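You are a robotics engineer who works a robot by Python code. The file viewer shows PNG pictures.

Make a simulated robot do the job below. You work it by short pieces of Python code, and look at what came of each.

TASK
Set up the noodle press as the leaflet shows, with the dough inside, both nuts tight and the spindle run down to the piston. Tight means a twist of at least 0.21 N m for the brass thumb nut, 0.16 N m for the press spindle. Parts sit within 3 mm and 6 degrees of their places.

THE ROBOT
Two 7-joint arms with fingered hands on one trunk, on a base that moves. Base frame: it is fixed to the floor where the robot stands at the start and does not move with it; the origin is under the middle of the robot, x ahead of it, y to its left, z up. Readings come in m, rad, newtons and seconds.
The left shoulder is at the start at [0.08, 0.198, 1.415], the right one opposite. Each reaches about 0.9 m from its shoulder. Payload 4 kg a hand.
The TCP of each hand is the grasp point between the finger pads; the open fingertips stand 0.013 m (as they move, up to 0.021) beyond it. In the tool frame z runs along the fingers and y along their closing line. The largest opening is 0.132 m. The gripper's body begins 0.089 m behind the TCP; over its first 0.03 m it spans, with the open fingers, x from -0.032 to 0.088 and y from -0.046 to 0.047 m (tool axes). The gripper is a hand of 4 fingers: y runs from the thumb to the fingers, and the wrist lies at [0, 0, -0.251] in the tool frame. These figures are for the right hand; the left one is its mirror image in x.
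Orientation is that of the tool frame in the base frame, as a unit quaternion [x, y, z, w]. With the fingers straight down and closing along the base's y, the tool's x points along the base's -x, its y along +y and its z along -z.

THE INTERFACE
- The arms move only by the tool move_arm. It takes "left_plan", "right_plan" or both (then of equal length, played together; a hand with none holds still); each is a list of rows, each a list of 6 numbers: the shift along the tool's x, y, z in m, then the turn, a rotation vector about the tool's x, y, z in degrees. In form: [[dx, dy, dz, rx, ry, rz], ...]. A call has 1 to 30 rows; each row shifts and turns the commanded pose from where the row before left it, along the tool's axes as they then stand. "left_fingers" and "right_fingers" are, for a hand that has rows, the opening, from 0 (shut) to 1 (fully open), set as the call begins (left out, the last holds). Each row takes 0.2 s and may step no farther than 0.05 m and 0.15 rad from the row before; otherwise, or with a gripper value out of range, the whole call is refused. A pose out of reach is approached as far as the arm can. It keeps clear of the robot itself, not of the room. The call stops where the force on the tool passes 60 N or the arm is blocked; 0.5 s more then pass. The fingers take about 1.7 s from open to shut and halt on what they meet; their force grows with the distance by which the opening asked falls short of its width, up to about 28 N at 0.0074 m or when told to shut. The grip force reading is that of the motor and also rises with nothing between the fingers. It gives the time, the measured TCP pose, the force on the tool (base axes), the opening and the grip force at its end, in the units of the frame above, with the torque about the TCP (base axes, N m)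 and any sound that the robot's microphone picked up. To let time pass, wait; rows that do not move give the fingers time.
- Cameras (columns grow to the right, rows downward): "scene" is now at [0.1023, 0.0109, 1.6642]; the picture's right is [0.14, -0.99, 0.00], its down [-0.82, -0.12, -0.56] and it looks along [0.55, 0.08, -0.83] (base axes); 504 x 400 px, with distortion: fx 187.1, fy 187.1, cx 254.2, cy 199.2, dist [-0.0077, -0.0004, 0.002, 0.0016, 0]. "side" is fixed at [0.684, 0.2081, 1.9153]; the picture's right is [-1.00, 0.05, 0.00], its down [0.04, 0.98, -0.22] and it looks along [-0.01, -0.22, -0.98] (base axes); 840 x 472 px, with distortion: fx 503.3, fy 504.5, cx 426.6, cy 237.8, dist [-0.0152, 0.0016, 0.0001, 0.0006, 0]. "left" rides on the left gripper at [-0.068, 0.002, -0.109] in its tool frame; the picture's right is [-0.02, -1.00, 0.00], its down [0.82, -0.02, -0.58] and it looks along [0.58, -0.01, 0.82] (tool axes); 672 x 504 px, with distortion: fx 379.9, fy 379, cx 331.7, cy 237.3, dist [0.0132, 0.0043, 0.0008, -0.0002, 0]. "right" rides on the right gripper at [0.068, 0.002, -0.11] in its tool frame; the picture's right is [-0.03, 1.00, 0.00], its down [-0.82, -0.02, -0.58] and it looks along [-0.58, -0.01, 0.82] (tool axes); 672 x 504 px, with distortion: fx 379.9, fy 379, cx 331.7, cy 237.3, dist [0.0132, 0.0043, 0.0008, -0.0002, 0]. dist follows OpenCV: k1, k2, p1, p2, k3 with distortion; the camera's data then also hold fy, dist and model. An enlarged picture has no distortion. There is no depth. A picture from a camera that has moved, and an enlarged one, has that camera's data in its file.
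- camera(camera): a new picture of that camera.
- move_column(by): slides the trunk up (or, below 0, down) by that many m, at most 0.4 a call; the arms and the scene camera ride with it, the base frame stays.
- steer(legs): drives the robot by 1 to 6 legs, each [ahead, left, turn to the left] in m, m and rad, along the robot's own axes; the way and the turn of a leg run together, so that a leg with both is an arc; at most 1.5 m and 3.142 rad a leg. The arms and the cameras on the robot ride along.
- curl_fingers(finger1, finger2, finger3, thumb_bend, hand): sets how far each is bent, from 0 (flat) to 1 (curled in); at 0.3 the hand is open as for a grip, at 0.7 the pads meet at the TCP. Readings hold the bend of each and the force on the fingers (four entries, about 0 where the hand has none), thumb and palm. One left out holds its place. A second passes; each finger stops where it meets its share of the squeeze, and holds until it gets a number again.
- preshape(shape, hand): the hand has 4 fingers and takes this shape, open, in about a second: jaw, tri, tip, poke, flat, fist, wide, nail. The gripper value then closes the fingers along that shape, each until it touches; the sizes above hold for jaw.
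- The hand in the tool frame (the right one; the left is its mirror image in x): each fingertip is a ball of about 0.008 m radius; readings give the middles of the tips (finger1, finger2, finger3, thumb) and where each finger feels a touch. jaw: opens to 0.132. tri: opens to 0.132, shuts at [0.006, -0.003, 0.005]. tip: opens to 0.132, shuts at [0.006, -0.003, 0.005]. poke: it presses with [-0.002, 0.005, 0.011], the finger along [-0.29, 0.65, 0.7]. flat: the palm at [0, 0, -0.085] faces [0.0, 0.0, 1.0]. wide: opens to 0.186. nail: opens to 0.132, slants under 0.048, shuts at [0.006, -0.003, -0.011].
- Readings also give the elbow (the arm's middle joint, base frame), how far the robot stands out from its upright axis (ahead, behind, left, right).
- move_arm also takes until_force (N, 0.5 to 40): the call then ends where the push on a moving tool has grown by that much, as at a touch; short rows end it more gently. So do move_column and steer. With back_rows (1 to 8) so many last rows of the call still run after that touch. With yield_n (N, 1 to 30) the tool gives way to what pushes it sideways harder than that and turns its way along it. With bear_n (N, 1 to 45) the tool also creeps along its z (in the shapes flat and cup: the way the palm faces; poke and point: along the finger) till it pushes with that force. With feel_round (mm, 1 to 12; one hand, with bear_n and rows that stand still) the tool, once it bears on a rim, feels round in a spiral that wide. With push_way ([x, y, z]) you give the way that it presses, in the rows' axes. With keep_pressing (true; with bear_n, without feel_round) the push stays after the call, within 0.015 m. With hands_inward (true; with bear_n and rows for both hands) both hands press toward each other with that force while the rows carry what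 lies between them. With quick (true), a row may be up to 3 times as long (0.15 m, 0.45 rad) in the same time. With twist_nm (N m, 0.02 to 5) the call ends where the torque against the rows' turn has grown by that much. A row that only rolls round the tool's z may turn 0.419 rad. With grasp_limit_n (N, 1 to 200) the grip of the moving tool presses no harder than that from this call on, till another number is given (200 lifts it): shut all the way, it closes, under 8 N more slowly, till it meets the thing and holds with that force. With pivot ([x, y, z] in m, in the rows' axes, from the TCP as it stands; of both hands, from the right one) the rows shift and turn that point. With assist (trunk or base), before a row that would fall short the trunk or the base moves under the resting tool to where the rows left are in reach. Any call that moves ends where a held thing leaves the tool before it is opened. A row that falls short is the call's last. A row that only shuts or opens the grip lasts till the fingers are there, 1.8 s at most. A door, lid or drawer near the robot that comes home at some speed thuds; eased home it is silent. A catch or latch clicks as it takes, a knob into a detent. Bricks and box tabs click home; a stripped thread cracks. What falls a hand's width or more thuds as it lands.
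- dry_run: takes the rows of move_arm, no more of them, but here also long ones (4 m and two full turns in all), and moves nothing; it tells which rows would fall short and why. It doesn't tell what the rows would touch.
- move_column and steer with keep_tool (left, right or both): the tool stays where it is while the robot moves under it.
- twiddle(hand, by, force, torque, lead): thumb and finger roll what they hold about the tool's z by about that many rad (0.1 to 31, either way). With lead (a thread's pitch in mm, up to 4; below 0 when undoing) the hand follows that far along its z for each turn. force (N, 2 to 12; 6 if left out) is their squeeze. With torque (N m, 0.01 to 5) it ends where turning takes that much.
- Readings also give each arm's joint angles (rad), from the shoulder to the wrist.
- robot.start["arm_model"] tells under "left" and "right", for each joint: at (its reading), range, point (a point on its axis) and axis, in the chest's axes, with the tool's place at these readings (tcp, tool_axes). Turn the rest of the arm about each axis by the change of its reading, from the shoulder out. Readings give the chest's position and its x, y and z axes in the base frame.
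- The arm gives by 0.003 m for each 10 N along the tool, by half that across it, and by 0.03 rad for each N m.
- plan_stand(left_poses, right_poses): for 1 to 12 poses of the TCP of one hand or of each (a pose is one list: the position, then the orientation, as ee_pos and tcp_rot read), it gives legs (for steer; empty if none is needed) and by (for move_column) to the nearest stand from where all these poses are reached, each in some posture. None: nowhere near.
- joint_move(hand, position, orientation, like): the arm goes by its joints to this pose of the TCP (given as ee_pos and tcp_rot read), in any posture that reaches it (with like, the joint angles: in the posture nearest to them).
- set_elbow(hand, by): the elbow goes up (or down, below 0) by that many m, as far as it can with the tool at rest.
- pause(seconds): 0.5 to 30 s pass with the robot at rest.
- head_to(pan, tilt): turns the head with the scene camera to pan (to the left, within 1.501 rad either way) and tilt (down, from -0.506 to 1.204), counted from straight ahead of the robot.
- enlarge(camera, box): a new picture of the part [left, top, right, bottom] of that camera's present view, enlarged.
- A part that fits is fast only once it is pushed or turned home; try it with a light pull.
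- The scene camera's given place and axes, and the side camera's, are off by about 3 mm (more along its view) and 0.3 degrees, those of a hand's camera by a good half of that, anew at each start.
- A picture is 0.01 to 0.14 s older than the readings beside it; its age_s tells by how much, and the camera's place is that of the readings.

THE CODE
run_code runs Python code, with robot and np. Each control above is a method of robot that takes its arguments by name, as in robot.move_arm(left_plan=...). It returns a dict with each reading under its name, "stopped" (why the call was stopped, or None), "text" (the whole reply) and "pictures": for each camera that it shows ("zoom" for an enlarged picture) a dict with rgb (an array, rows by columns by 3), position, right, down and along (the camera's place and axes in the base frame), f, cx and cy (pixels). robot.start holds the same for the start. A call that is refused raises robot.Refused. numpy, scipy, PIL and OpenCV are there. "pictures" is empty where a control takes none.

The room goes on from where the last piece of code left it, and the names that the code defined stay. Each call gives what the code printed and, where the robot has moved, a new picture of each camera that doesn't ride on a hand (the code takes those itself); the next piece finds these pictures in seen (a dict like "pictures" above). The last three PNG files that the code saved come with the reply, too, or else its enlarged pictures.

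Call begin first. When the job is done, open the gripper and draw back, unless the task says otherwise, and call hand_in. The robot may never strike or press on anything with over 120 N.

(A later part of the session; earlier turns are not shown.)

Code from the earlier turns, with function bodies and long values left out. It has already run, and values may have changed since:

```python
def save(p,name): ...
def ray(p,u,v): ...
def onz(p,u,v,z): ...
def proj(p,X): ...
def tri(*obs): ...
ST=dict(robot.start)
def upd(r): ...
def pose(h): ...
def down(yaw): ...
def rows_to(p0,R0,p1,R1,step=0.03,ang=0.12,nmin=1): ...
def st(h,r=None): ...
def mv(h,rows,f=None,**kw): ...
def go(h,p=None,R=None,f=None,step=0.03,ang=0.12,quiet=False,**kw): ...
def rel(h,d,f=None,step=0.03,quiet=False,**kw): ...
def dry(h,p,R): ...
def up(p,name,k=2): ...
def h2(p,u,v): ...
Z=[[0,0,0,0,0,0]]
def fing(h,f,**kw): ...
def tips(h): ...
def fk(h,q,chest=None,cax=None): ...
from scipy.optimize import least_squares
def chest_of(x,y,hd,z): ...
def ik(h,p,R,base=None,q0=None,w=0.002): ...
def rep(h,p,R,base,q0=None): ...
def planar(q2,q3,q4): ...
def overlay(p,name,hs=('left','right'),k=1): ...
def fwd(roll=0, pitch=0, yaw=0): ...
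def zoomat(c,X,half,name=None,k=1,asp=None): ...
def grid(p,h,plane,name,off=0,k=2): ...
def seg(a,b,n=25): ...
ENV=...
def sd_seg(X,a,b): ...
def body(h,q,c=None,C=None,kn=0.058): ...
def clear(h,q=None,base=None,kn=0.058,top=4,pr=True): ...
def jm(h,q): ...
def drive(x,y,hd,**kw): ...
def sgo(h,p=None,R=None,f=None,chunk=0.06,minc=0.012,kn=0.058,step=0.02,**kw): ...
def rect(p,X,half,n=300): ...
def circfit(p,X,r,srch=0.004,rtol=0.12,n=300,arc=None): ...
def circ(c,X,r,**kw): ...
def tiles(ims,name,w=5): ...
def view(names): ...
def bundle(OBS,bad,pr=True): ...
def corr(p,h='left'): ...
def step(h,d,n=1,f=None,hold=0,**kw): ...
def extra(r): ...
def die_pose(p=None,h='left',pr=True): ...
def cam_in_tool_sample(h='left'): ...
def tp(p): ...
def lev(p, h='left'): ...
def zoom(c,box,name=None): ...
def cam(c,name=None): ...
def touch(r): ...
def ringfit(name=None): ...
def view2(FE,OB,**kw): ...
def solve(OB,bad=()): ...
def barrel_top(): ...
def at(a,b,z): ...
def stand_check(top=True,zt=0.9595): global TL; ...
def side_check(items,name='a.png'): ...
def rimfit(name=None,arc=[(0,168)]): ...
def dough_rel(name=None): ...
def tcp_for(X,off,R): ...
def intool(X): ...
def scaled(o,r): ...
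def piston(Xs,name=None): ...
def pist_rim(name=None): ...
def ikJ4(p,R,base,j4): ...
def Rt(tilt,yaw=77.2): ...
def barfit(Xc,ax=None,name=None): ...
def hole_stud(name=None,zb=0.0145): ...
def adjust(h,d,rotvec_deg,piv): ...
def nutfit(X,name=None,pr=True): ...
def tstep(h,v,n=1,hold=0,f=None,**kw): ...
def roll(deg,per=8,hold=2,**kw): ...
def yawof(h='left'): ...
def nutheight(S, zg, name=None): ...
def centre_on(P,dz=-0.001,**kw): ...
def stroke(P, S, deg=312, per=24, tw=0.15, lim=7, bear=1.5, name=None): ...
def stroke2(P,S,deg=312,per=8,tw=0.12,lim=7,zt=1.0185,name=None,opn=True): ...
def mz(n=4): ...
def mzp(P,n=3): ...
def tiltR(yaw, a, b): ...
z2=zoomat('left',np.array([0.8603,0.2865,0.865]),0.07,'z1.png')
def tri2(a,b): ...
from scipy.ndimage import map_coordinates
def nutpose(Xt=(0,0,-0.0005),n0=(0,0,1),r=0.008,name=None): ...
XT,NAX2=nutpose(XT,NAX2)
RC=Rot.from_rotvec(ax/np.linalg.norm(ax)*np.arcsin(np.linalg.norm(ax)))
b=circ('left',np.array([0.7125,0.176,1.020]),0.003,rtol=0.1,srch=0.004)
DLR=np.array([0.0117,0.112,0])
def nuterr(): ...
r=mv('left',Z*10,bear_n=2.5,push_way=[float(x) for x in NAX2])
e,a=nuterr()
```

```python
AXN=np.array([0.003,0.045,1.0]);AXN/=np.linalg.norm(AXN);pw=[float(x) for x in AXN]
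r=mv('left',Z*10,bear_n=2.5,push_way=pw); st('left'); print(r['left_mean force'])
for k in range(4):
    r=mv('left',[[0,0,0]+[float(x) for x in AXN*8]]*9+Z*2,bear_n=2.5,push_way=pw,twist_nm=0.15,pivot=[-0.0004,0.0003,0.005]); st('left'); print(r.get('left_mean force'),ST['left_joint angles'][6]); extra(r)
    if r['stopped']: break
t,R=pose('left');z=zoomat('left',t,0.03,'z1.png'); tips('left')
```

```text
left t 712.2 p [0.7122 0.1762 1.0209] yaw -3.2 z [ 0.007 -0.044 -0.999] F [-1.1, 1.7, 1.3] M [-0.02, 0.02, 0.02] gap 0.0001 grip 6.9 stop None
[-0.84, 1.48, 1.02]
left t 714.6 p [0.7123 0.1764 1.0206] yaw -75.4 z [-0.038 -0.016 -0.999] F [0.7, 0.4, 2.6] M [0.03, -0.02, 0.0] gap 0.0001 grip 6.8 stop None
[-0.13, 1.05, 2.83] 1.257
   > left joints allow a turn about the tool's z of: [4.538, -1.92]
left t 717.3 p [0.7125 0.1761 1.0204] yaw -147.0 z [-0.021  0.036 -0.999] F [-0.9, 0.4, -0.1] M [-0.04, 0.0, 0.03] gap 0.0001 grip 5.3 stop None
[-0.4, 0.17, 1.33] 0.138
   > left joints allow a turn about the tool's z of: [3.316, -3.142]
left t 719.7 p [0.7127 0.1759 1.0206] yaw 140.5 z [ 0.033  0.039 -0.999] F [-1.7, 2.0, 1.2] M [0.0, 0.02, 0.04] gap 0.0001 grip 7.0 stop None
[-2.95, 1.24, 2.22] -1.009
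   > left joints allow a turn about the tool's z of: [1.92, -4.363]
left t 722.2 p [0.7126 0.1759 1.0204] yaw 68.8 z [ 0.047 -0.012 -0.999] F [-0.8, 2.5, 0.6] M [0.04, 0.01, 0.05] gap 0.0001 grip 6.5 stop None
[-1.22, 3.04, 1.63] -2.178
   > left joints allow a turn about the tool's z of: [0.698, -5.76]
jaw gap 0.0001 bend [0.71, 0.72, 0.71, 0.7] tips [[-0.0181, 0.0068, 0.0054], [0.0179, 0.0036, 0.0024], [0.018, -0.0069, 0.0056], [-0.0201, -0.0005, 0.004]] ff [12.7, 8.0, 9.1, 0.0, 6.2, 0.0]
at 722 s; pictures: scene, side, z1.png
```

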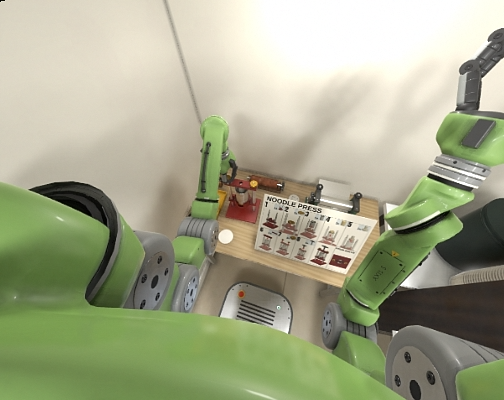

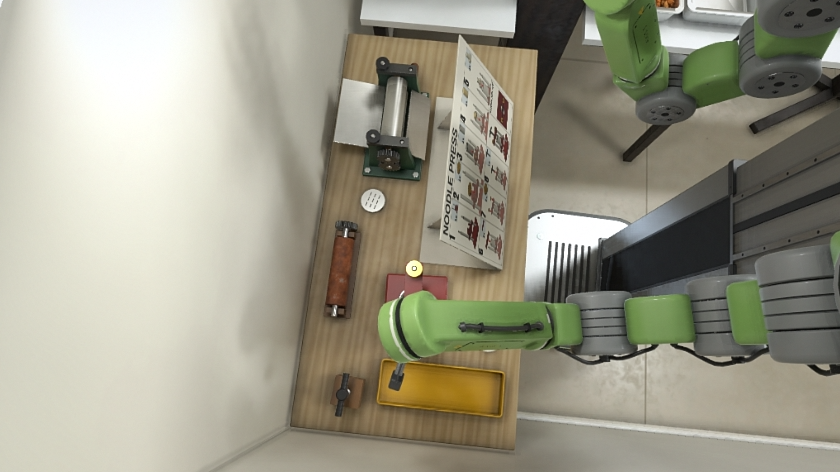

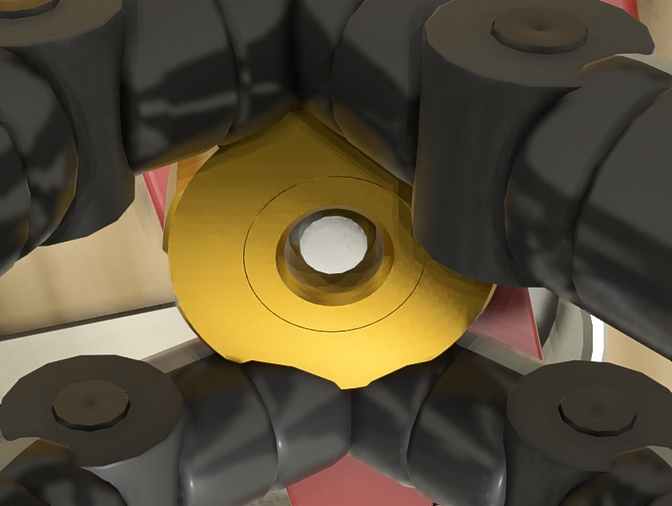

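```python
tstep('left',[0,0,-0.001],1,hold=3,f=0.24)
t,R=pose('left');go('left',np.array([t[0],t[1],1.0225]),down(yawof()))
P,S2=nutheight(np.array([0.7128,0.176,1.02]),1.0215,'z2.png')
for k in range(2):
    P,S2,stp=stroke(P,S2,name='z1.png'); print('---',P,stp)
    if stp or P[2]<1.0195: break
```

```text
left t 723.4 p [0.7134 0.1747 1.0213] yaw 69.1 z [ 0.046 -0.014 -0.999] F [0.3, -0.4, 0.7] M [0.0, 0.04, 0.0] gap 0.0317 grip 0.0 stop None
left t 724.1 p [0.7132 0.176  1.0219] yaw 69.2 z [ 0.008 -0.002 -1.   ] F [0.5, -0.8, 0.2] M [-0.01, 0.01, 0.01] gap 0.0317 grip 0.1 stop None
nut top [0.7119 0.1777 1.0219] r 0.00793 stud [0.7119 0.1777 1.02  ] 0.00301 in tool [-0.0012  0.0018 -0.0001]
left t 727.0 p [0.7121 0.1759 1.0239] yaw -0.1 z [-0.    -0.002 -1.   ] F [0.5, 0.5, -0.3] M [0.02, 0.01, 0.02] gap 0.0317 grip 0.0 stop None
   J7 2.436 meanF None []
nut top [0.7118 0.1772 1.0219] r 0.00821 stud [0.7118 0.1772 1.02  ] 0.00302 in tool [0.0003 0.0013 0.002 ]
left t 727.6 p [0.7129 0.1762 1.02  ] yaw -0.3 z [-0.    -0.002 -1.   ] F [0.4, -0.6, -0.5] M [-0.01, -0.04, -0.01] gap 0.0317 grip 0.0 stop None
left t 730.1 p [0.7128 0.1763 1.0196] yaw -0.5 z [-0.002 -0.002 -1.   ] F [-0.4, -0.5, 0.5] M [-0.02, -0.01, -0.05] gap 0.0012 grip 4.9 stop None
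jaw gap 0.0012 bend [0.7, 0.71, 0.7, 0.7] tips [[-0.0182, 0.0075, 0.0043], [0.0183, 0.0059, 0.0047], [0.0182, -0.0078, 0.0043], [-0.0185, -0.0064, 0.0047]] ff [4.2, 6.7, 3.3, 0.1, 5.5, 0.1]
left t 733.6 p [0.7116 0.1757 1.0169] yaw 47.6 z [ 0.     0.004 -1.   ] F [-0.9, -0.1, 2.4] M [0.01, 0.01, 0.0] gap 0.0002 grip 7.6 stop None
   J7 -2.553 meanF [-0.34, -0.27, 1.61] []
left t 735.1 p [0.7113 0.177  1.0171] yaw 47.9 z [ 0.     0.004 -1.   ] F [0.7, 0.4, 0.2] M [-0.01, -0.01, 0.02] gap 0.0348 grip 0.1 stop None
nut top [0.7117 0.1775 1.0209] r 0.00816 stud [0.7117 0.1774 1.02  ] 0.00301 in tool [-0.0006  0.     -0.0038]
--- [0.7117 0.1775 1.0209] None
left t 738.5 p [0.7139 0.1778 1.016 ] yaw -0.3 z [ 0.     0.004 -1.   ] F [-0.7, 0.0, -0.4] M [-0.05, 0.0, 0.0] gap 0.0348 grip 0.0 stop None
   J7 2.395 meanF None []
nut top [0.714  0.1773 1.0209] r 0.0081 stud [0.714  0.1773 1.02  ] 0.00299 in tool [-0.0001 -0.0004 -0.0049]
left t 739.9 p [0.7131 0.1764 1.0206] yaw -0.5 z [ 0.002  0.004 -1.   ] F [0.2, 0.6, -1.0] M [-0.01, 0.03, 0.04] gap 0.0348 grip 0.0 stop None
left t 742.0 p [0.7133 0.1766 1.0198] yaw -0.3 z [ 0.     0.004 -1.   ] F [0.0, -0.1, 0.4] M [0.02, 0.02, 0.03] gap 0.0062 grip 5.4 stop None
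jaw gap 0.0062 bend [0.71, 0.7, 0.7, 0.68] tips [[-0.0179, 0.0068, 0.0044], [0.0171, 0.0092, 0.0043], [0.0178, -0.0085, 0.0051], [-0.0183, -0.0093, 0.0036]] ff [4.0, 3.3, 4.1, 0.1, 2.0, 0.1]
left t 745.1 p [0.7121 0.1775 1.0177] yaw 47.6 z [ 0.008  0.001 -1.   ] F [0.4, 1.9, 1.7] M [0.02, -0.03, 0.06] gap 0.003 grip 6.7 stop None
   J7 -2.59 meanF [-0.94, 0.51, 1.25] []
left t 746.7 p [0.7131 0.1767 1.0181] yaw 47.9 z [ 0.005  0.002 -1.   ] F [-0.2, 0.5, 0.8] M [-0.03, -0.02, -0.01] gap 0.0325 grip 0.2 stop None
nut top [0.7128 0.177  1.0198] r 0.00818 stud [0.7128 0.177  1.02  ] 0.00301 in tool [-0.      0.0004 -0.0017]
--- [0.7128 0.177  1.0198] None
at 747 s; pictures: scene, side, z2.png, z1.png
```

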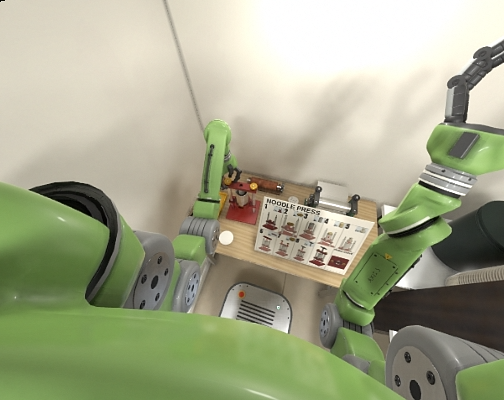

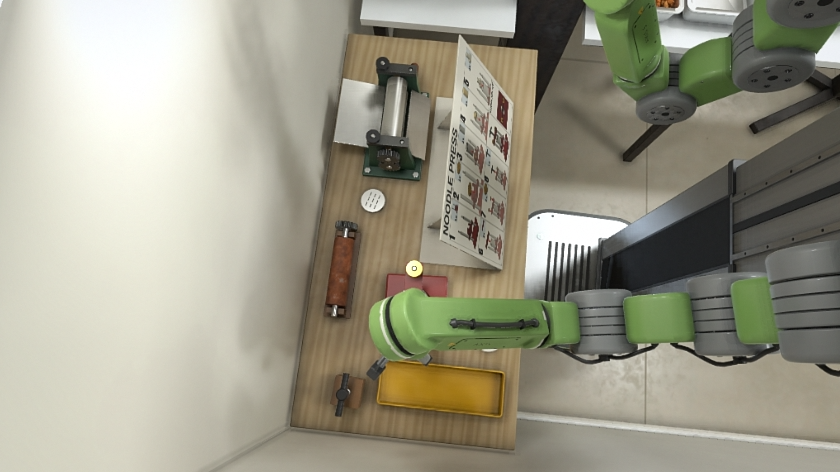

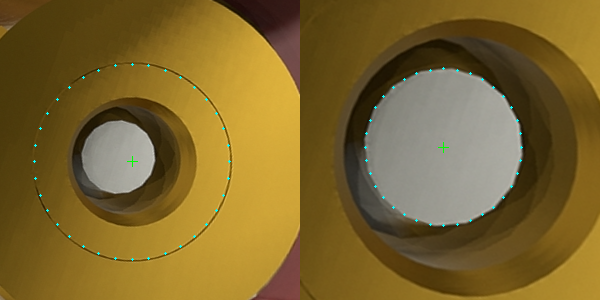

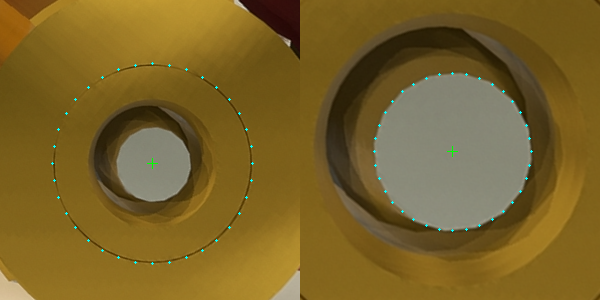

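```python
import io,contextlib
for k in range(3):
    buf=io.StringIO()
    with contextlib.redirect_stdout(buf):
        P,S2,stp=stroke2(P,S2,zt=1.019,name='z1.png')
    print('\n'.join(l for l in buf.getvalue().split('\n') if l.startswith(('left t','nut','jaw','stopped')) or 'sound' in l)); print('---',P,stp)
    if stp: break
print(mz(3))
```

```text
left t 747.3 p [0.7127 0.1777 1.0209] yaw 47.9 z [ 0.005  0.004 -1.   ] F [-0.1, -0.5, -0.1] M [0.02, 0.01, 0.02] gap 0.0325 grip 0.0 stop None
left t 750.5 p [0.714  0.1766 1.0211] yaw 0.0 z [ 0.008  0.002 -1.   ] F [-0.4, -0.3, -0.5] M [-0.02, 0.0, -0.04] gap 0.0323 grip 0.0 stop None
nut top [0.7131 0.1768 1.0198] r 0.00817 stud [0.7131 0.1768 1.02  ] 0.00301 in tool [0.0009 0.0002 0.0013]
left t 751.1 p [0.7131 0.1769 1.0182] yaw -0.2 z [ 0.008  0.002 -1.   ] F [-1.0, 0.9, 0.4] M [0.01, -0.02, 0.0] gap 0.0323 grip 0.0 stop None
left t 753.3 p [0.7127 0.1781 1.0172] yaw -0.1 z [ 0.006 -0.    -1.   ] F [-0.4, 1.4, 0.9] M [0.0, 0.01, 0.03] gap 0.0025 grip 6.8 stop None
jaw gap 0.0025 bend [0.71, 0.71, 0.7, 0.68] tips [[-0.0179, 0.0059, 0.0049], [0.018, 0.0046, 0.0046], [0.0182, -0.0079, 0.0054], [-0.0193, -0.0081, 0.0042]] ff [7.2, 6.8, 9.1, 0.0, 4.2, 0.2]
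left t 757.8 p [0.7142 0.1762 1.0165] yaw -156.3 z [ 0.002 -0.002 -1.   ] F [3.3, -1.4, 0.1] M [-0.03, -0.03, 0.02] gap 0.0017 grip 7.1 stop None
left t 762.8 p [0.7116 0.1771 1.0167] yaw 47.6 z [-0.003  0.001 -1.   ] F [-1.4, -1.1, -2.3] M [0.0, 0.0, 0.03] gap 0.0016 grip 6.7 stop None
left t 764.7 p [0.7117 0.1774 1.0194] yaw 47.8 z [ 0.  0. -1.] F [-1.1, 0.1, -0.4] M [0.03, 0.01, 0.0] gap 0.0319 grip 0.0 stop None
nut top [0.7125 0.177  1.0187] r 0.00814 stud [0.7125 0.177  1.02  ] 0.003 in tool [-0.0003 -0.0009  0.0007]
--- [0.7125 0.177  1.0187] None
left t 765.0 p [0.7118 0.1771 1.0195] yaw 47.6 z [ 0.  0. -1.] F [-0.8, 0.0, -0.3] M [-0.02, 0.02, -0.01] gap 0.0319 grip 0.0 stop None
left t 768.3 p [0.7126 0.1771 1.0217] yaw 0.3 z [-0.     0.004 -1.   ] F [0.3, -0.2, 0.7] M [0.01, 0.01, -0.04] gap 0.0319 grip 0.0 stop None
nut top [0.7131 0.1772 1.0187] r 0.00817 stud [0.7131 0.1772 1.02  ] 0.00301 in tool [-0.0005  0.0001  0.003 ]
left t 769.2 p [0.7121 0.175  1.0172] yaw 0.2 z [-0.004  0.004 -1.   ] F [-0.3, 0.5, 0.5] M [0.04, 0.01, -0.05] gap 0.0319 grip 0.1 stop None
left t 771.2 p [0.7134 0.1762 1.0164] yaw 0.2 z [-0.006  0.004 -1.   ] F [0.4, 0.3, 0.3] M [0.03, 0.0, 0.02] gap 0.0 grip 6.6 stop None
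jaw gap 0.0 bend [0.71, 0.71, 0.7, 0.7] tips [[-0.0182, 0.0064, 0.005], [0.018, 0.0054, 0.0047], [0.0184, -0.0063, 0.0049], [-0.02, -0.0015, 0.0043]] ff [7.3, 7.9, 8.5, 0.0, 6.3, 0.0]
left t 775.8 p [0.7134 0.1757 1.016 ] yaw -155.9 z [ 0.003  0.005 -1.   ] F [0.0, -1.7, 0.6] M [-0.03, 0.03, 0.03] gap 0.0 grip 7.9 stop None
left t 780.0 p [0.7128 0.1759 1.0155] yaw 71.6 z [-0.003 -0.002 -1.   ] F [-0.6, -0.6, -0.6] M [-0.04, 0.02, 0.09] gap 0.0 grip 7.2 stop stopped in row 18 (left hand): the torque grew by the amount asked; the commanded pose is now the measured one
stopped in row 18 (left hand): the torque grew by the amount asked; the commanded pose is now the measured one
--- [0.7131 0.1772 1.0187] stopped in row 18 (left hand): the torque grew by the amount asked; the commanded pose is now the measured one
(array([-0.043, -0.01 ,  0.07 ]), array([0.11, 0.04, 0.06]))
at 782 s; pictures: scene, side, z1.png
```

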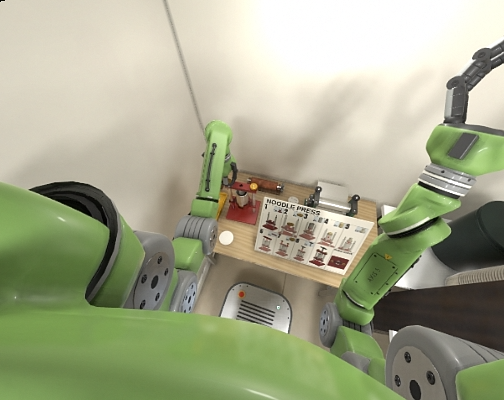

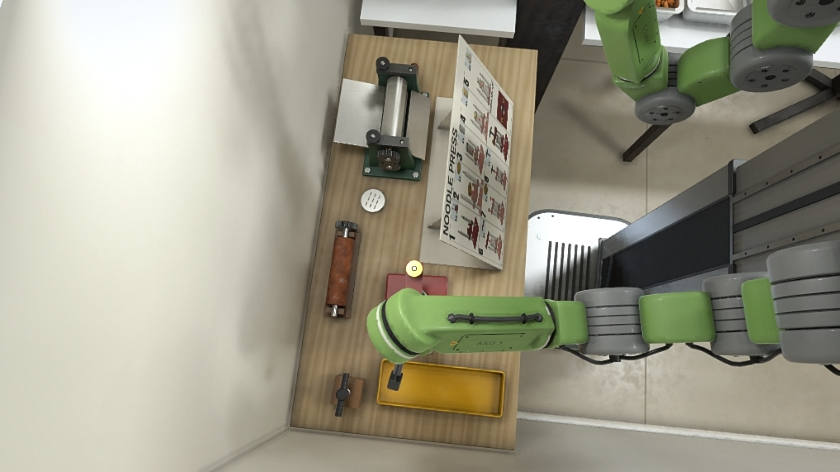

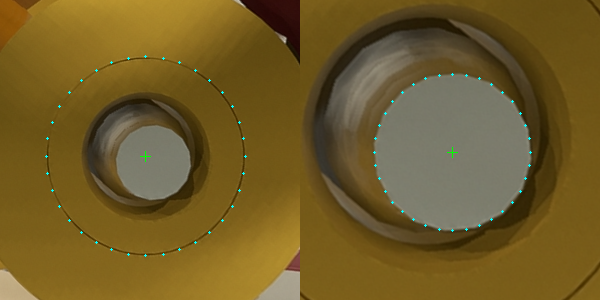

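```python
tstep('left',[0,0,-0.003],1,hold=3,f=0.24)
roll(-(yawof()+97.5)%360*-1 if False else -((-97.5-yawof())%360),per=24,hold=1)
P,S2=nutheight(S2,1.0177)
t,R=pose('left');step('left',np.array([P[0],P[1],1.0190])-t,1,hold=1)
P,S2=nutheight(S2,1.0177)
z=zoomat('left',P,0.025,'z1.png')
tstep('left',[0,0,0],1,hold=3,f=0.0,grasp_limit_n=18); tips('left')
print(mz(3))
for k in range(14):
    r=mv('left',[[0,0,0,0,0,1.5]]*3,twist_nm=0.3);st('left');m=mz(3);print(m[0],[l for l in r['text'].split('\n') if not l.startswith(('time','left','right','trunk','robot x','stands','chest','head'))])
    if r['stopped'] or m[0][2]>0.315: break
tips('left')
y1=yawof()
tstep('left',[0,0,-0.001],1,hold=3,f=0.24)
roll(y1+97.5,per=24,hold=1)
P,S2=nutheight(S2,1.0177)
z=zoomat('left',P,0.025,'z2.png')
```

```text
left t 782.7 p [0.7121 0.1764 1.0186] yaw 71.4 z [-0.003  0.    -1.   ] F [-0.9, 0.3, -0.6] M [-0.01, 0.03, -0.02] gap 0.0315 grip 0.1 stop None
left t 785.0 p [0.7123 0.1763 1.0191] yaw -97.7 z [-0.005 -0.004 -1.   ] F [-0.1, -0.3, 0.0] M [-0.04, 0.0, 0.0] gap 0.0313 grip 0.0 stop None
   J7 0.66 meanF None []
nut top [0.7124 0.1753 1.0179] r 0.00781 stud [0.7124 0.1753 1.02  ] 0.00297 in tool [-0.001   0.0002  0.0012]
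left t 785.5 p [0.7126 0.1743 1.0196] yaw -97.7 z [-0.004 -0.001 -1.   ] F [0.3, -1.0, -0.5] M [-0.01, -0.01, 0.0] gap 0.0313 grip 0.1 stop None
nut top [0.7125 0.1753 1.0179] r 0.00815 stud [0.7125 0.1753 1.02  ] 0.003 in tool [ 0.001  -0.0002  0.0017]
left t 787.6 p [0.7128 0.1771 1.0179] yaw -97.7 z [-0.008 -0.007 -1.   ] F [0.5, 4.5, -0.1] M [-0.07, 0.03, -0.05] gap 0.0003 grip 18.2 stop None
jaw gap 0.0003 bend [0.71, 0.73, 0.72, 0.7] tips [[-0.0183, 0.0052, 0.0037], [0.0179, 0.0028, 0.0026], [0.0175, -0.0043, 0.0035], [-0.0212, 0.0004, 0.0034]] ff [33.3, 17.2, 20.2, 0.0, 0.0, 0.1]
(array([-0.067, -0.017, -0.02 ]), array([-0.02, -0.01, -0.03]))
left t 790.1 p [0.7123 0.1774 1.0179] yaw -101.9 z [-0.006 -0.005 -1.   ] F [1.0, 4.0, -0.6] M [-0.09, -0.01, 0.08] gap 0.0003 grip 17.9 stop None
[-0.03   0.007  0.027] []
left t 792.4 p [0.7124 0.1775 1.0181] yaw -106.1 z [-0.002 -0.007 -1.   ] F [0.6, 5.2, 0.1] M [-0.03, -0.02, 0.05] gap 0.0003 grip 17.4 stop None
[-0.01 -0.01  0.07] []
left t 794.9 p [0.7126 0.1776 1.0182] yaw -110.7 z [-0.005 -0.003 -1.   ] F [1.7, 4.8, 0.4] M [-0.05, 0.0, 0.15] gap 0.0003 grip 18.1 stop None
[ 0.    -0.01   0.147] []
left t 797.2 p [0.7127 0.1775 1.0182] yaw -114.9 z [-0.004 -0.005 -1.   ] F [1.2, 3.4, 1.0] M [0.01, -0.02, 0.18] gap 0.0003 grip 18.0 stop None
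[ 0.01  -0.023  0.147] []
left t 799.6 p [0.7128 0.1776 1.0184] yaw -119.3 z [-0.003 -0.006 -1.   ] F [2.8, 4.7, -0.5] M [-0.01, 0.0, 0.21] gap 0.0003 grip 18.0 stop None
[-0.017  0.003  0.183] []
left t 801.9 p [0.713  0.1775 1.0184] yaw -123.8 z [-0.007 -0.004 -1.   ] F [1.9, 4.0, -0.3] M [0.0, -0.02, 0.16] gap 0.0003 grip 18.1 stop None
[-0.    -0.013  0.183] []
left t 804.3 p [0.7146 0.1768 1.0193] yaw -128.6 z [-0.003 -0.004 -1.   ] F [1.1, 4.0, 0.1] M [-0.01, -0.04, 0.22] gap 0.0003 grip 18.1 stop None
[-0.013 -0.023  0.223] []
left t 806.6 p [0.7148 0.1768 1.0195] yaw -132.8 z [-0.005 -0.004 -1.   ] F [1.5, 5.0, 0.8] M [0.03, 0.02, 0.22] gap 0.0003 grip 17.6 stop None
[-0.01  -0.007  0.237] []
left t 809.0 p [0.7147 0.1769 1.0197] yaw -137.1 z [-0.001 -0.003 -1.   ] F [4.2, 4.4, 0.4] M [-0.07, -0.01, 0.25] gap 0.0003 grip 18.4 stop None
[-0.033 -0.01   0.25 ] []
left t 811.3 p [0.7149 0.1768 1.0197] yaw -141.8 z [ 0.003 -0.003 -1.   ] F [4.0, 3.7, 0.3] M [-0.01, 0.0, 0.3] gap 0.0003 grip 17.8 stop None
[-0.017 -0.007  0.253] []
left t 813.9 p [0.7143 0.177  1.02  ] yaw -146.4 z [ 0.001 -0.004 -1.   ] F [3.5, 2.5, -0.2] M [-0.04, 0.0, 0.22] gap 0.0003 grip 17.4 stop None
[-0.033 -0.007  0.277] []
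left t 816.2 p [0.7145 0.1769 1.02  ] yaw -150.8 z [ 0.003 -0.003 -1.   ] F [3.7, 3.9, -0.2] M [-0.03, -0.04, 0.35] gap 0.0003 grip 18.1 stop None
[-0.027 -0.007  0.303] []
left t 818.5 p [0.7147 0.1767 1.0202] yaw -155.2 z [ 0.001 -0.006 -1.   ] F [3.3, 3.1, 0.8] M [-0.01, -0.04, 0.35] gap 0.0003 grip 18.2 stop None
[-0.023 -0.02   0.303] []
left t 820.9 p [0.7138 0.1773 1.0202] yaw -159.9 z [ 0.001 -0.006 -1.   ] F [4.8, 2.9, -0.3] M [-0.02, -0.05, 0.32] gap 0.0003 grip 17.6 stop None
[-0.013 -0.05   0.333] []
jaw gap 0.0003 bend [0.69, 0.74, 0.71, 0.71] tips [[-0.0187, 0.0103, 0.0061], [0.0181, -0.0008, 0.0008], [0.0177, -0.007, 0.0039], [-0.0211, 0.0049, 0.0009]] ff [24.3, 44.9, 0.1, 0.1, 0.1, 0.0]
left t 823.7 p [0.7132 0.1766 1.0204] yaw -160.5 z [-0.005 -0.005 -1.   ] F [-0.6, -0.1, 0.4] M [0.0, 0.02, 0.02] gap 0.0334 grip 0.1 stop None
left t 824.7 p [0.7118 0.1748 1.0206] yaw -97.7 z [-0.003 -0.003 -1.   ] F [-0.2, 0.0, 0.2] M [0.01, -0.01, 0.0] gap 0.0328 grip 0.1 stop None
   J7 0.684 meanF None []
nut top [0.7131 0.1757 1.0178] r 0.00803 stud [0.7133 0.1757 1.02  ] 0.00301 in tool [0.0011 0.0012 0.0028]
at 825 s; pictures: scene, side, z1.png, z2.png
```

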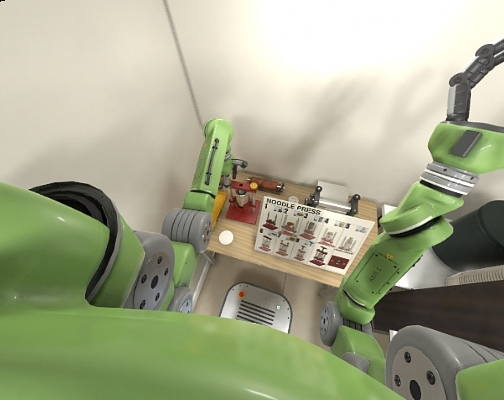

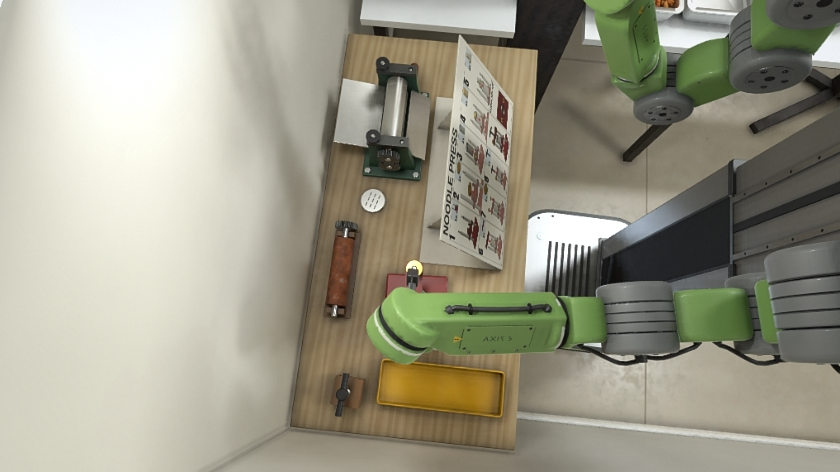

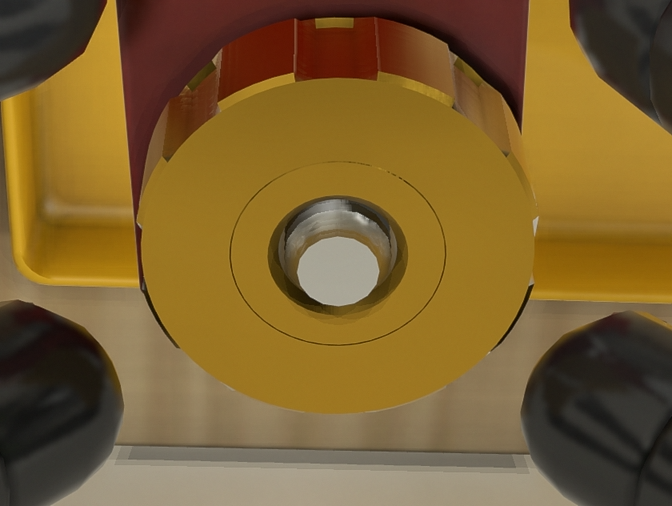

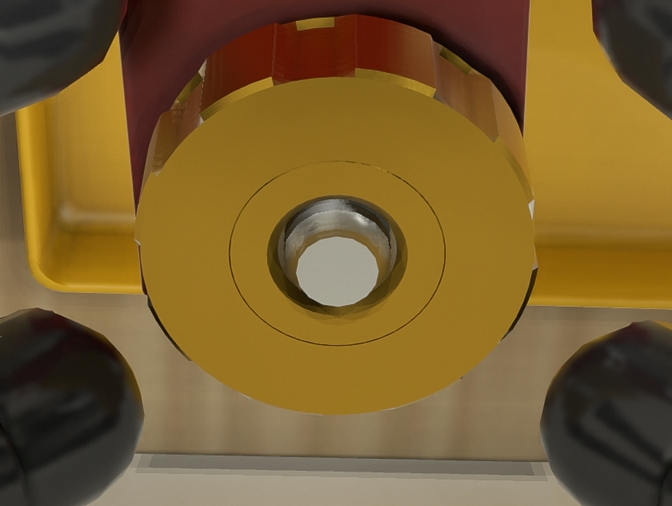

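```python
ENV['nutL']=(np.array([[0.7128,0.1765,1.008]]),0.017)
step('left',[0,0,0.05],5,hold=0)
HS=np.array([0.859,0.2877,0.869]);RS=down(-102.6)
ok=sgo('left',[0.82,0.23,1.08],RS,f=0.3,kn=0.052)
if ok:
    drive(0.27,0.03,-10,keep_tool='left'); st('left'); clear('left',kn=0.052)
    ok=sgo('left',[0.855,0.26,0.94],RS,kn=0.052)
cam('left','l.png')
z=zoomat('left',HS+[0,0,-0.02],0.06,'z1.png')
```

```text
left t 826.1 p [0.7122 0.1752 1.0712] yaw -98.0 z [-0.002 -0.007 -1.   ] F [0.1, 0.4, 1.0] M [-0.03, -0.03, -0.03] gap 0.0328 grip 0.0 stop None
left t 829.3 p [0.8195 0.2283 1.0807] yaw -102.8 z [-0.002  0.003 -1.   ] F [0.4, 0.1, -0.7] M [0.04, -0.02, -0.01] gap 0.0404 grip 0.1 stop None
  q [ 0.26  0.4   1.05  0.39  0.85 -2.32  0.55] pitch -15 chest z 1.4252 [(0.09, 'g+1-1', 'nutL'), (0.097, 'g+1-1', 'studL'), (0.101, 'f-1+1', 'backwall'), (0.101, 'g-1+1', 'backwall')]
base [0.2713, 0.0326, -0.179] None
left t 832.0 p [0.8208 0.2287 1.0801] yaw -102.8 z [ 0.     0.003 -1.   ] F [0.0, -0.1, -0.1] M [0.04, 0.02, -0.03] gap 0.0404 grip 0.1 stop None
  q [ 0.21 -0.21  1.56  0.58  0.98 -2.5   0.72] pitch -21 chest z 1.4257 [(0.092, 'g+1-1', 'nutL'), (0.098, 'g+1-1', 'studL'), (0.099, 'f-1+1', 'backwall'), (0.099, 'g-1+1', 'backwall')]
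left t 835.3 p [0.8565 0.2616 0.9397] yaw -102.3 z [ 0.003  0.005 -1.   ] F [-0.5, 0.4, -0.2] M [-0.04, -0.02, -0.01] gap 0.0404 grip 0.1 stop None
  q [ 0.28  0.02  1.02  0.61  0.67 -2.02  0.35] pitch -5 chest z 1.424 [(0.068, 'wrist', 'leftwall'), (0.07, 'f-1+1', 'backwall'), (0.07, 'g-1+1', 'backwall'), (0.072, 'f+1+1', 'backwall')]
at 835 s; pictures: scene, side, l.png, z1.png
```

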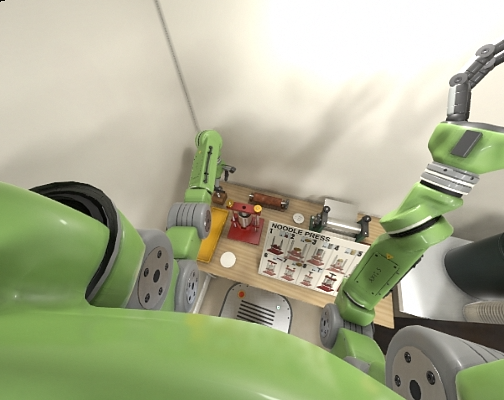

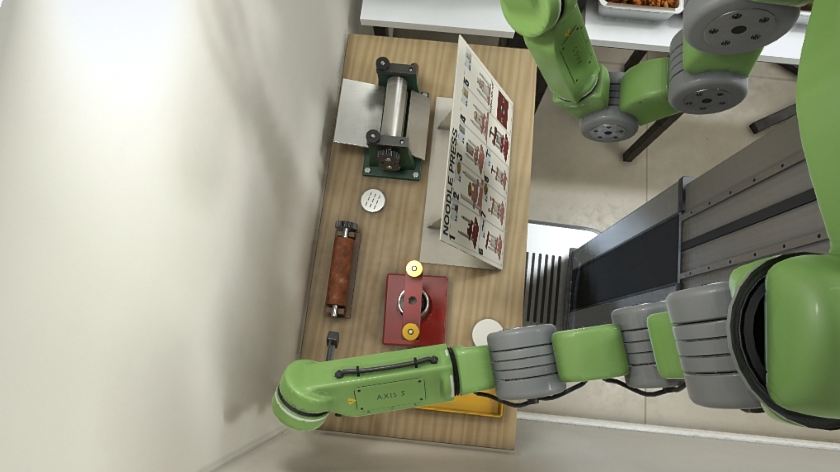

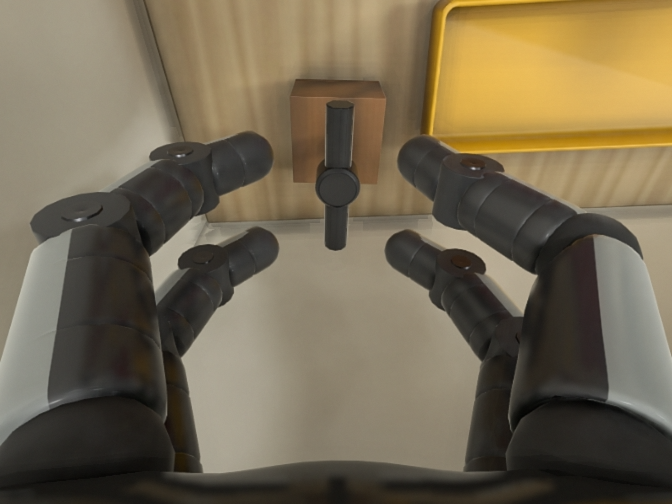

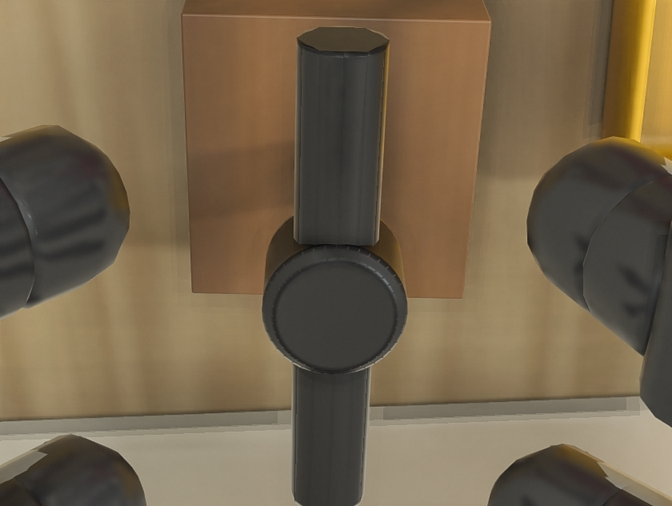

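```python
h1=circ('left',HS,0.0103,rtol=0.08,srch=0.005);print(h1[0],h1[1])
ok=sgo('left',[0.859,0.2877,0.905],RS,kn=0.052,minc=0.005)
h2=circ('left',HS,0.0103,rtol=0.08,srch=0.005);print(h2[0],h2[1])
tiles([h1[2],h2[2]],'z2.png')
print(tri2((h1[3]['position'],h1[0]-h1[3]['position']),(h2[3]['position'],h2[0]-h2[3]['position'])))
z=zoomat('left',HS+[0,0,-0.01],0.05,'z1.png')
cam('left','l.png')
```

```text
[0.86   0.2891 0.869 ] 0.0103771836010928
left t 836.3 p [0.8592 0.2879 0.9043] yaw -102.8 z [-0.001 -0.008 -1.   ] F [0.1, 1.0, 0.7] M [-0.02, -0.01, 0.02] gap 0.0404 grip 0.1 stop None
  q [ 0.34  0.09  0.89  0.58  0.62 -1.9   0.23] pitch 0 chest z 1.424 [(0.04, 'wrist', 'leftwall'), (0.046, 'box', 'leftwall'), (0.048, 'fore', 'leftwall'), (0.057, 'g-1+1', 'hub')]
[0.8594 0.2883 0.869 ] 0.011301880096173491
(array([0.8587, 0.2835, 0.8795]), np.float64(0.000533777435786963))
at 836 s; pictures: scene, side, z2.png, z1.png, l.png
```

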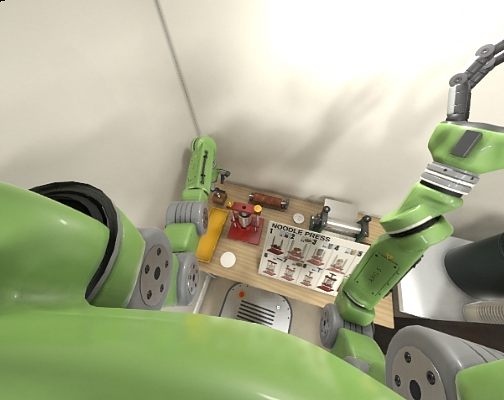

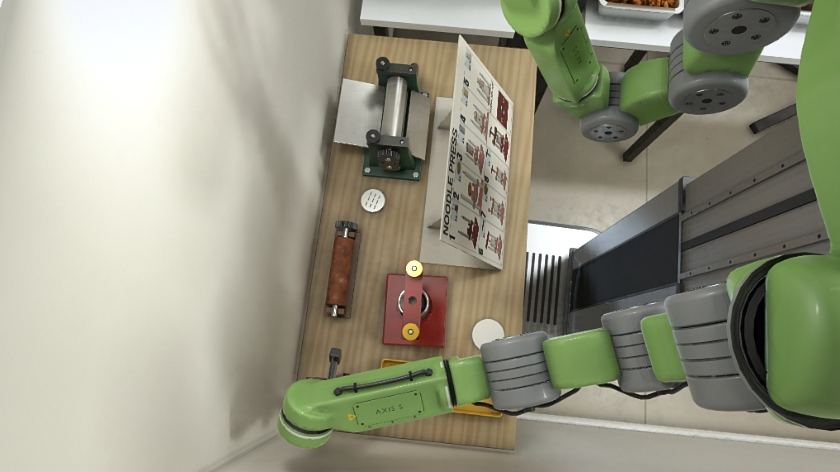

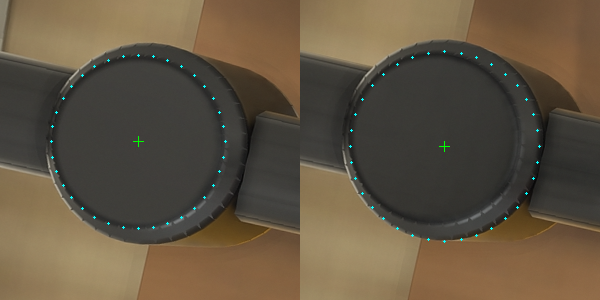

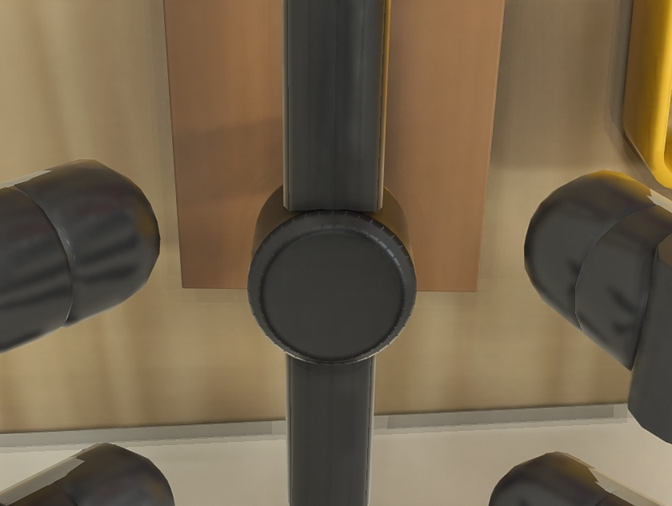

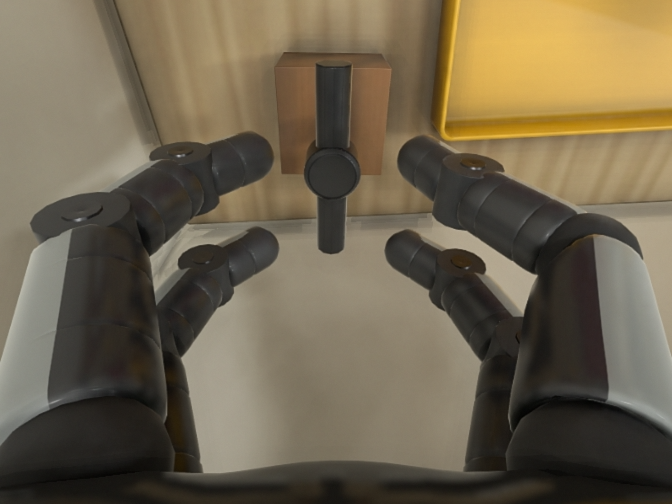

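```python
def darkring(z,X,r,ws=(0.002,0.0012,0.0007),thr=-6):
    from scipy.ndimage import gaussian_filter
    g=gaussian_filter(z['rgb'].astype(float).sum(2),1.0);X=np.array(X,float);th=np.linspace(0,2*np.pi,72,endpoint=False);U=np.c_[np.cos(th),np.sin(th),0*th]
    for w in ws:
        rs=np.linspace(r-w,r+w,41);UV=np.array([[proj(z,X+rr*u) for u in U] for rr in rs])
        I=map_coordinates(g,[UV[...,1],UV[...,0]],order=1,mode='nearest');D=I-np.median(I,0)
        k=D.argmin(0);good=(D.min(0)<thr)&(k>0)&(k<40);pts=(X+rs[k][:,None]*U)[good][:,:2]
        s=least_squares(lambda x:(np.linalg.norm(pts-x[:2],axis=1)-x[2])*1000,[X[0],X[1],r],loss='cauchy',f_scale=0.08,x_scale=1e-3)
        X[:2]=s.x[:2];r=s.x[2]
    return X,r,int(good.sum()),float(np.median(abs(s.fun)))
a=darkring(h1[3],h1[0],0.0103);b=darkring(h2[3],[0.8605,0.2895,0.869],0.0103);print(a,b)
print(tri2((h1[3]['position'],a[0]-h1[3]['position']),(h2[3]['position'],b[0]-h2[3]['position'])))
c=darkring(z2,[0.858,0.2885,0.869],0.0103);print(c)
print(tri2((z2['position'],c[0]-z2['position']),(h2[3]['position'],b[0]-h2[3]['position'])))
# handle direction
for uv in [(334,5),(333,205),(330,365),(328,500)]: print(uv,onz(z,*uv,0.860))
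```

```text
(array([0.86  , 0.2892, 0.869 ]), np.float64(0.010059789238738579), 71, 0.03486990426969025) (array([0.8604, 0.2895, 0.869 ]), np.float64(0.010013549070916818), 63, 0.03149226744981852)
(array([0.8606, 0.2917, 0.8643]), np.float64(0.00048155444438232844))
(array([0.8581, 0.2884, 0.869 ]), np.float64(0.010033727307612471), 50, 0.034977175767400906)
(array([0.8591, 0.2884, 0.8713]), np.float64(0.0022916155968556833))
(334, 5) [0.8525 0.2531 0.86  ]
(333, 205) [0.8581 0.2797 0.86  ]
(330, 365) [0.8639 0.3052 0.86  ]
(328, 500) [0.8696 0.3307 0.86  ]
at 836 s; pictures: none, as the robot has not moved
```

```python
def hubfit(X,pr=True):
    z=zoomat('left',X,0.022);Y,r,n,e=darkring(z,X,0.01002,ws=(0.003,0.002,0.0012,0.0007))
    c=z['position'];Ys=c+(Y-c)*0.01002/r
    if pr: print('hub',Y.round(4),'r',round(r,5),n,round(e,3),'in tool',intool(Y),'scaled',Ys.round(4),intool(Ys))
    return Y,Ys,z
t,R=pose('left')
go('left',np.array([0.8604,0.2895,0.885]),down(-102.4),f=0.26,step=0.01)
Y,Ys,z=hubfit(np.array([0.8604,0.2895,0.869]))
t,R=pose('left');step('left',np.array([Y[0],Y[1],0.8645])-t,6,until_force=2)
Y,Ys,z=hubfit(Y)
cam('left','l.png')
```

```text
left t 837.3 p [0.8586 0.2886 0.8842] yaw -102.3 z [ 0.003  0.003 -1.   ] F [-0.4, -0.3, -0.2] M [0.04, -0.02, -0.02] gap 0.0329 grip 0.1 stop None
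hub [0.8598 0.2887 0.869 ] r 0.01 64 0.032 in tool [0.0003 0.0011 0.0152] scaled [0.8598 0.2888 0.8688] [0.0005 0.0011 0.0154]
left t 838.9 p [0.8611 0.2903 0.8651] yaw -102.3 z [ 0.003  0.003 -1.   ] F [0.8, 0.2, 1.0] M [0.01, 0.01, 0.01] gap 0.0331 grip 0.1 stop None
hub [0.86   0.2902 0.869 ] r 0.01009 60 0.059 in tool [-0.0003 -0.001  -0.0039] scaled [0.8599 0.2897 0.8698] [-0.0008 -0.001  -0.0047]
at 839 s; pictures: scene, side, l.png
```

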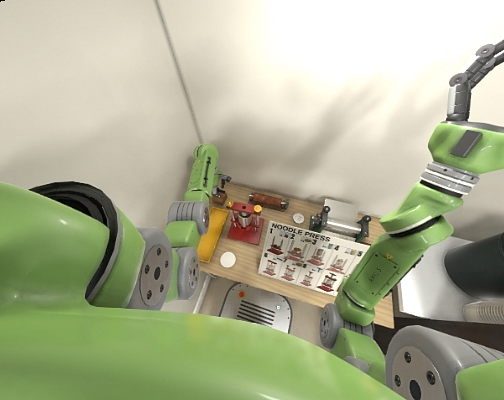

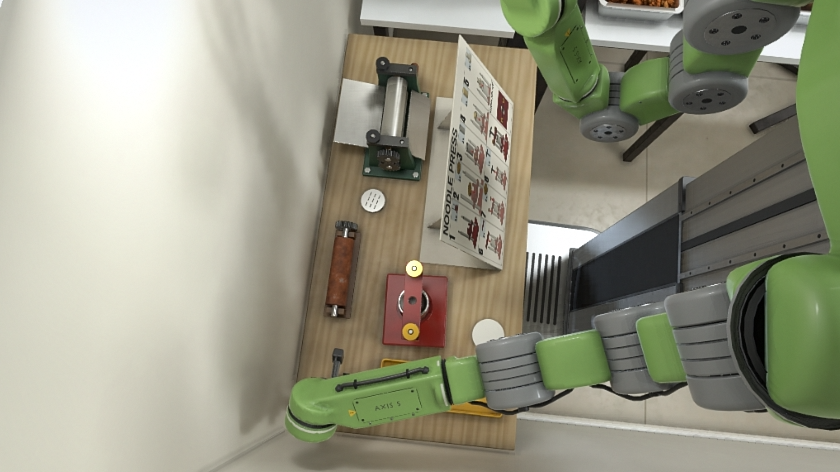

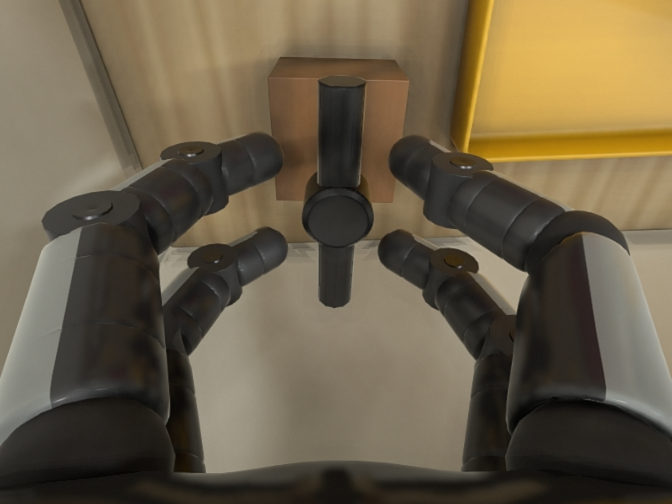

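```python
tstep('left',[-0.0003,-0.0007,0.0012],1,hold=1)
Y,Ys,z=hubfit(Y)
r=tstep('left',[0,0,0],1,hold=3,f=0.0,grasp_limit_n=14); tips('left'); touch(r); extra(r)
Y,Ys,z=hubfit(Y)
r=step('left',[0,0,0.02],7,hold=3,until_force=6); print(r.get('left_mean force')); tips('left')
t,R=pose('left');Y,Ys,z=hubfit(t+R.apply([0,0,-0.005]))
cam('left','l.png')
```

```text
left t 839.4 p [0.8581 0.289  0.8635] yaw -102.3 z [ 0.003  0.003 -1.   ] F [0.0, 0.5, -0.6] M [0.0, 0.01, -0.01] gap 0.0331 grip 0.0 stop None
hub [0.8583 0.2887 0.869 ] r 0.01008 64 0.058 in tool [-0.0002  0.0002 -0.0055] scaled [0.8582 0.2884 0.8696] [-0.0006  0.0002 -0.0061]
left t 841.6 p [0.8583 0.2891 0.8632] yaw -102.3 z [ 0.004  0.001 -1.   ] F [-0.8, 0.2, 0.4] M [-0.02, 0.01, -0.03] gap 0.0073 grip 14.4 stop None
jaw gap 0.0073 bend [0.67, 0.68, 0.68, 0.69] tips [[-0.0188, 0.0131, 0.0052], [0.0179, 0.0117, 0.0051], [0.0185, -0.0116, 0.0032], [-0.0191, -0.0087, 0.005]] ff [12.5, 12.3, 11.5, 0.0, 13.5, 0.0]
['left_touch: [[-0.0187, 0.0089, 0.0021], [0.0177, 0.0067, 0.0031], [0.0193, -0.006, 0.0029], [-0.0178, -0.0037, 0.0029]]']
   > left joints allow a turn about the tool's z of: [3.142, -2.793]
hub [0.8599 0.288  0.869 ] r 0.01225 47 0.144 in tool [-0.0007  0.0018 -0.0058] scaled [0.8572 0.2758 0.888 ] [-0.0132  0.0019 -0.0248]
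left t 843.8 p [0.861  0.2883 0.8839] yaw -102.3 z [ 0.003  0.003 -1.   ] F [-0.4, -0.4, -1.0] M [0.0, -0.01, 0.01] gap 0.0073 grip 13.3 stop None
[0.07, -0.27, -1.39]
jaw gap 0.0073 bend [0.67, 0.68, 0.68, 0.69] tips [[-0.0188, 0.0131, 0.0052], [0.0179, 0.0117, 0.0051], [0.0185, -0.0116, 0.0032], [-0.0191, -0.0087, 0.005]] ff [12.7, 12.3, 11.5, 0.0, 13.6, 0.1]
hub [0.8632 0.2897 0.8889] r 0.01056 57 0.182 in tool [ 0.0018  0.0019 -0.005 ] scaled [0.8625 0.2861 0.8943] [-0.0018  0.0019 -0.0104]
at 844 s; pictures: scene, side, l.png
```

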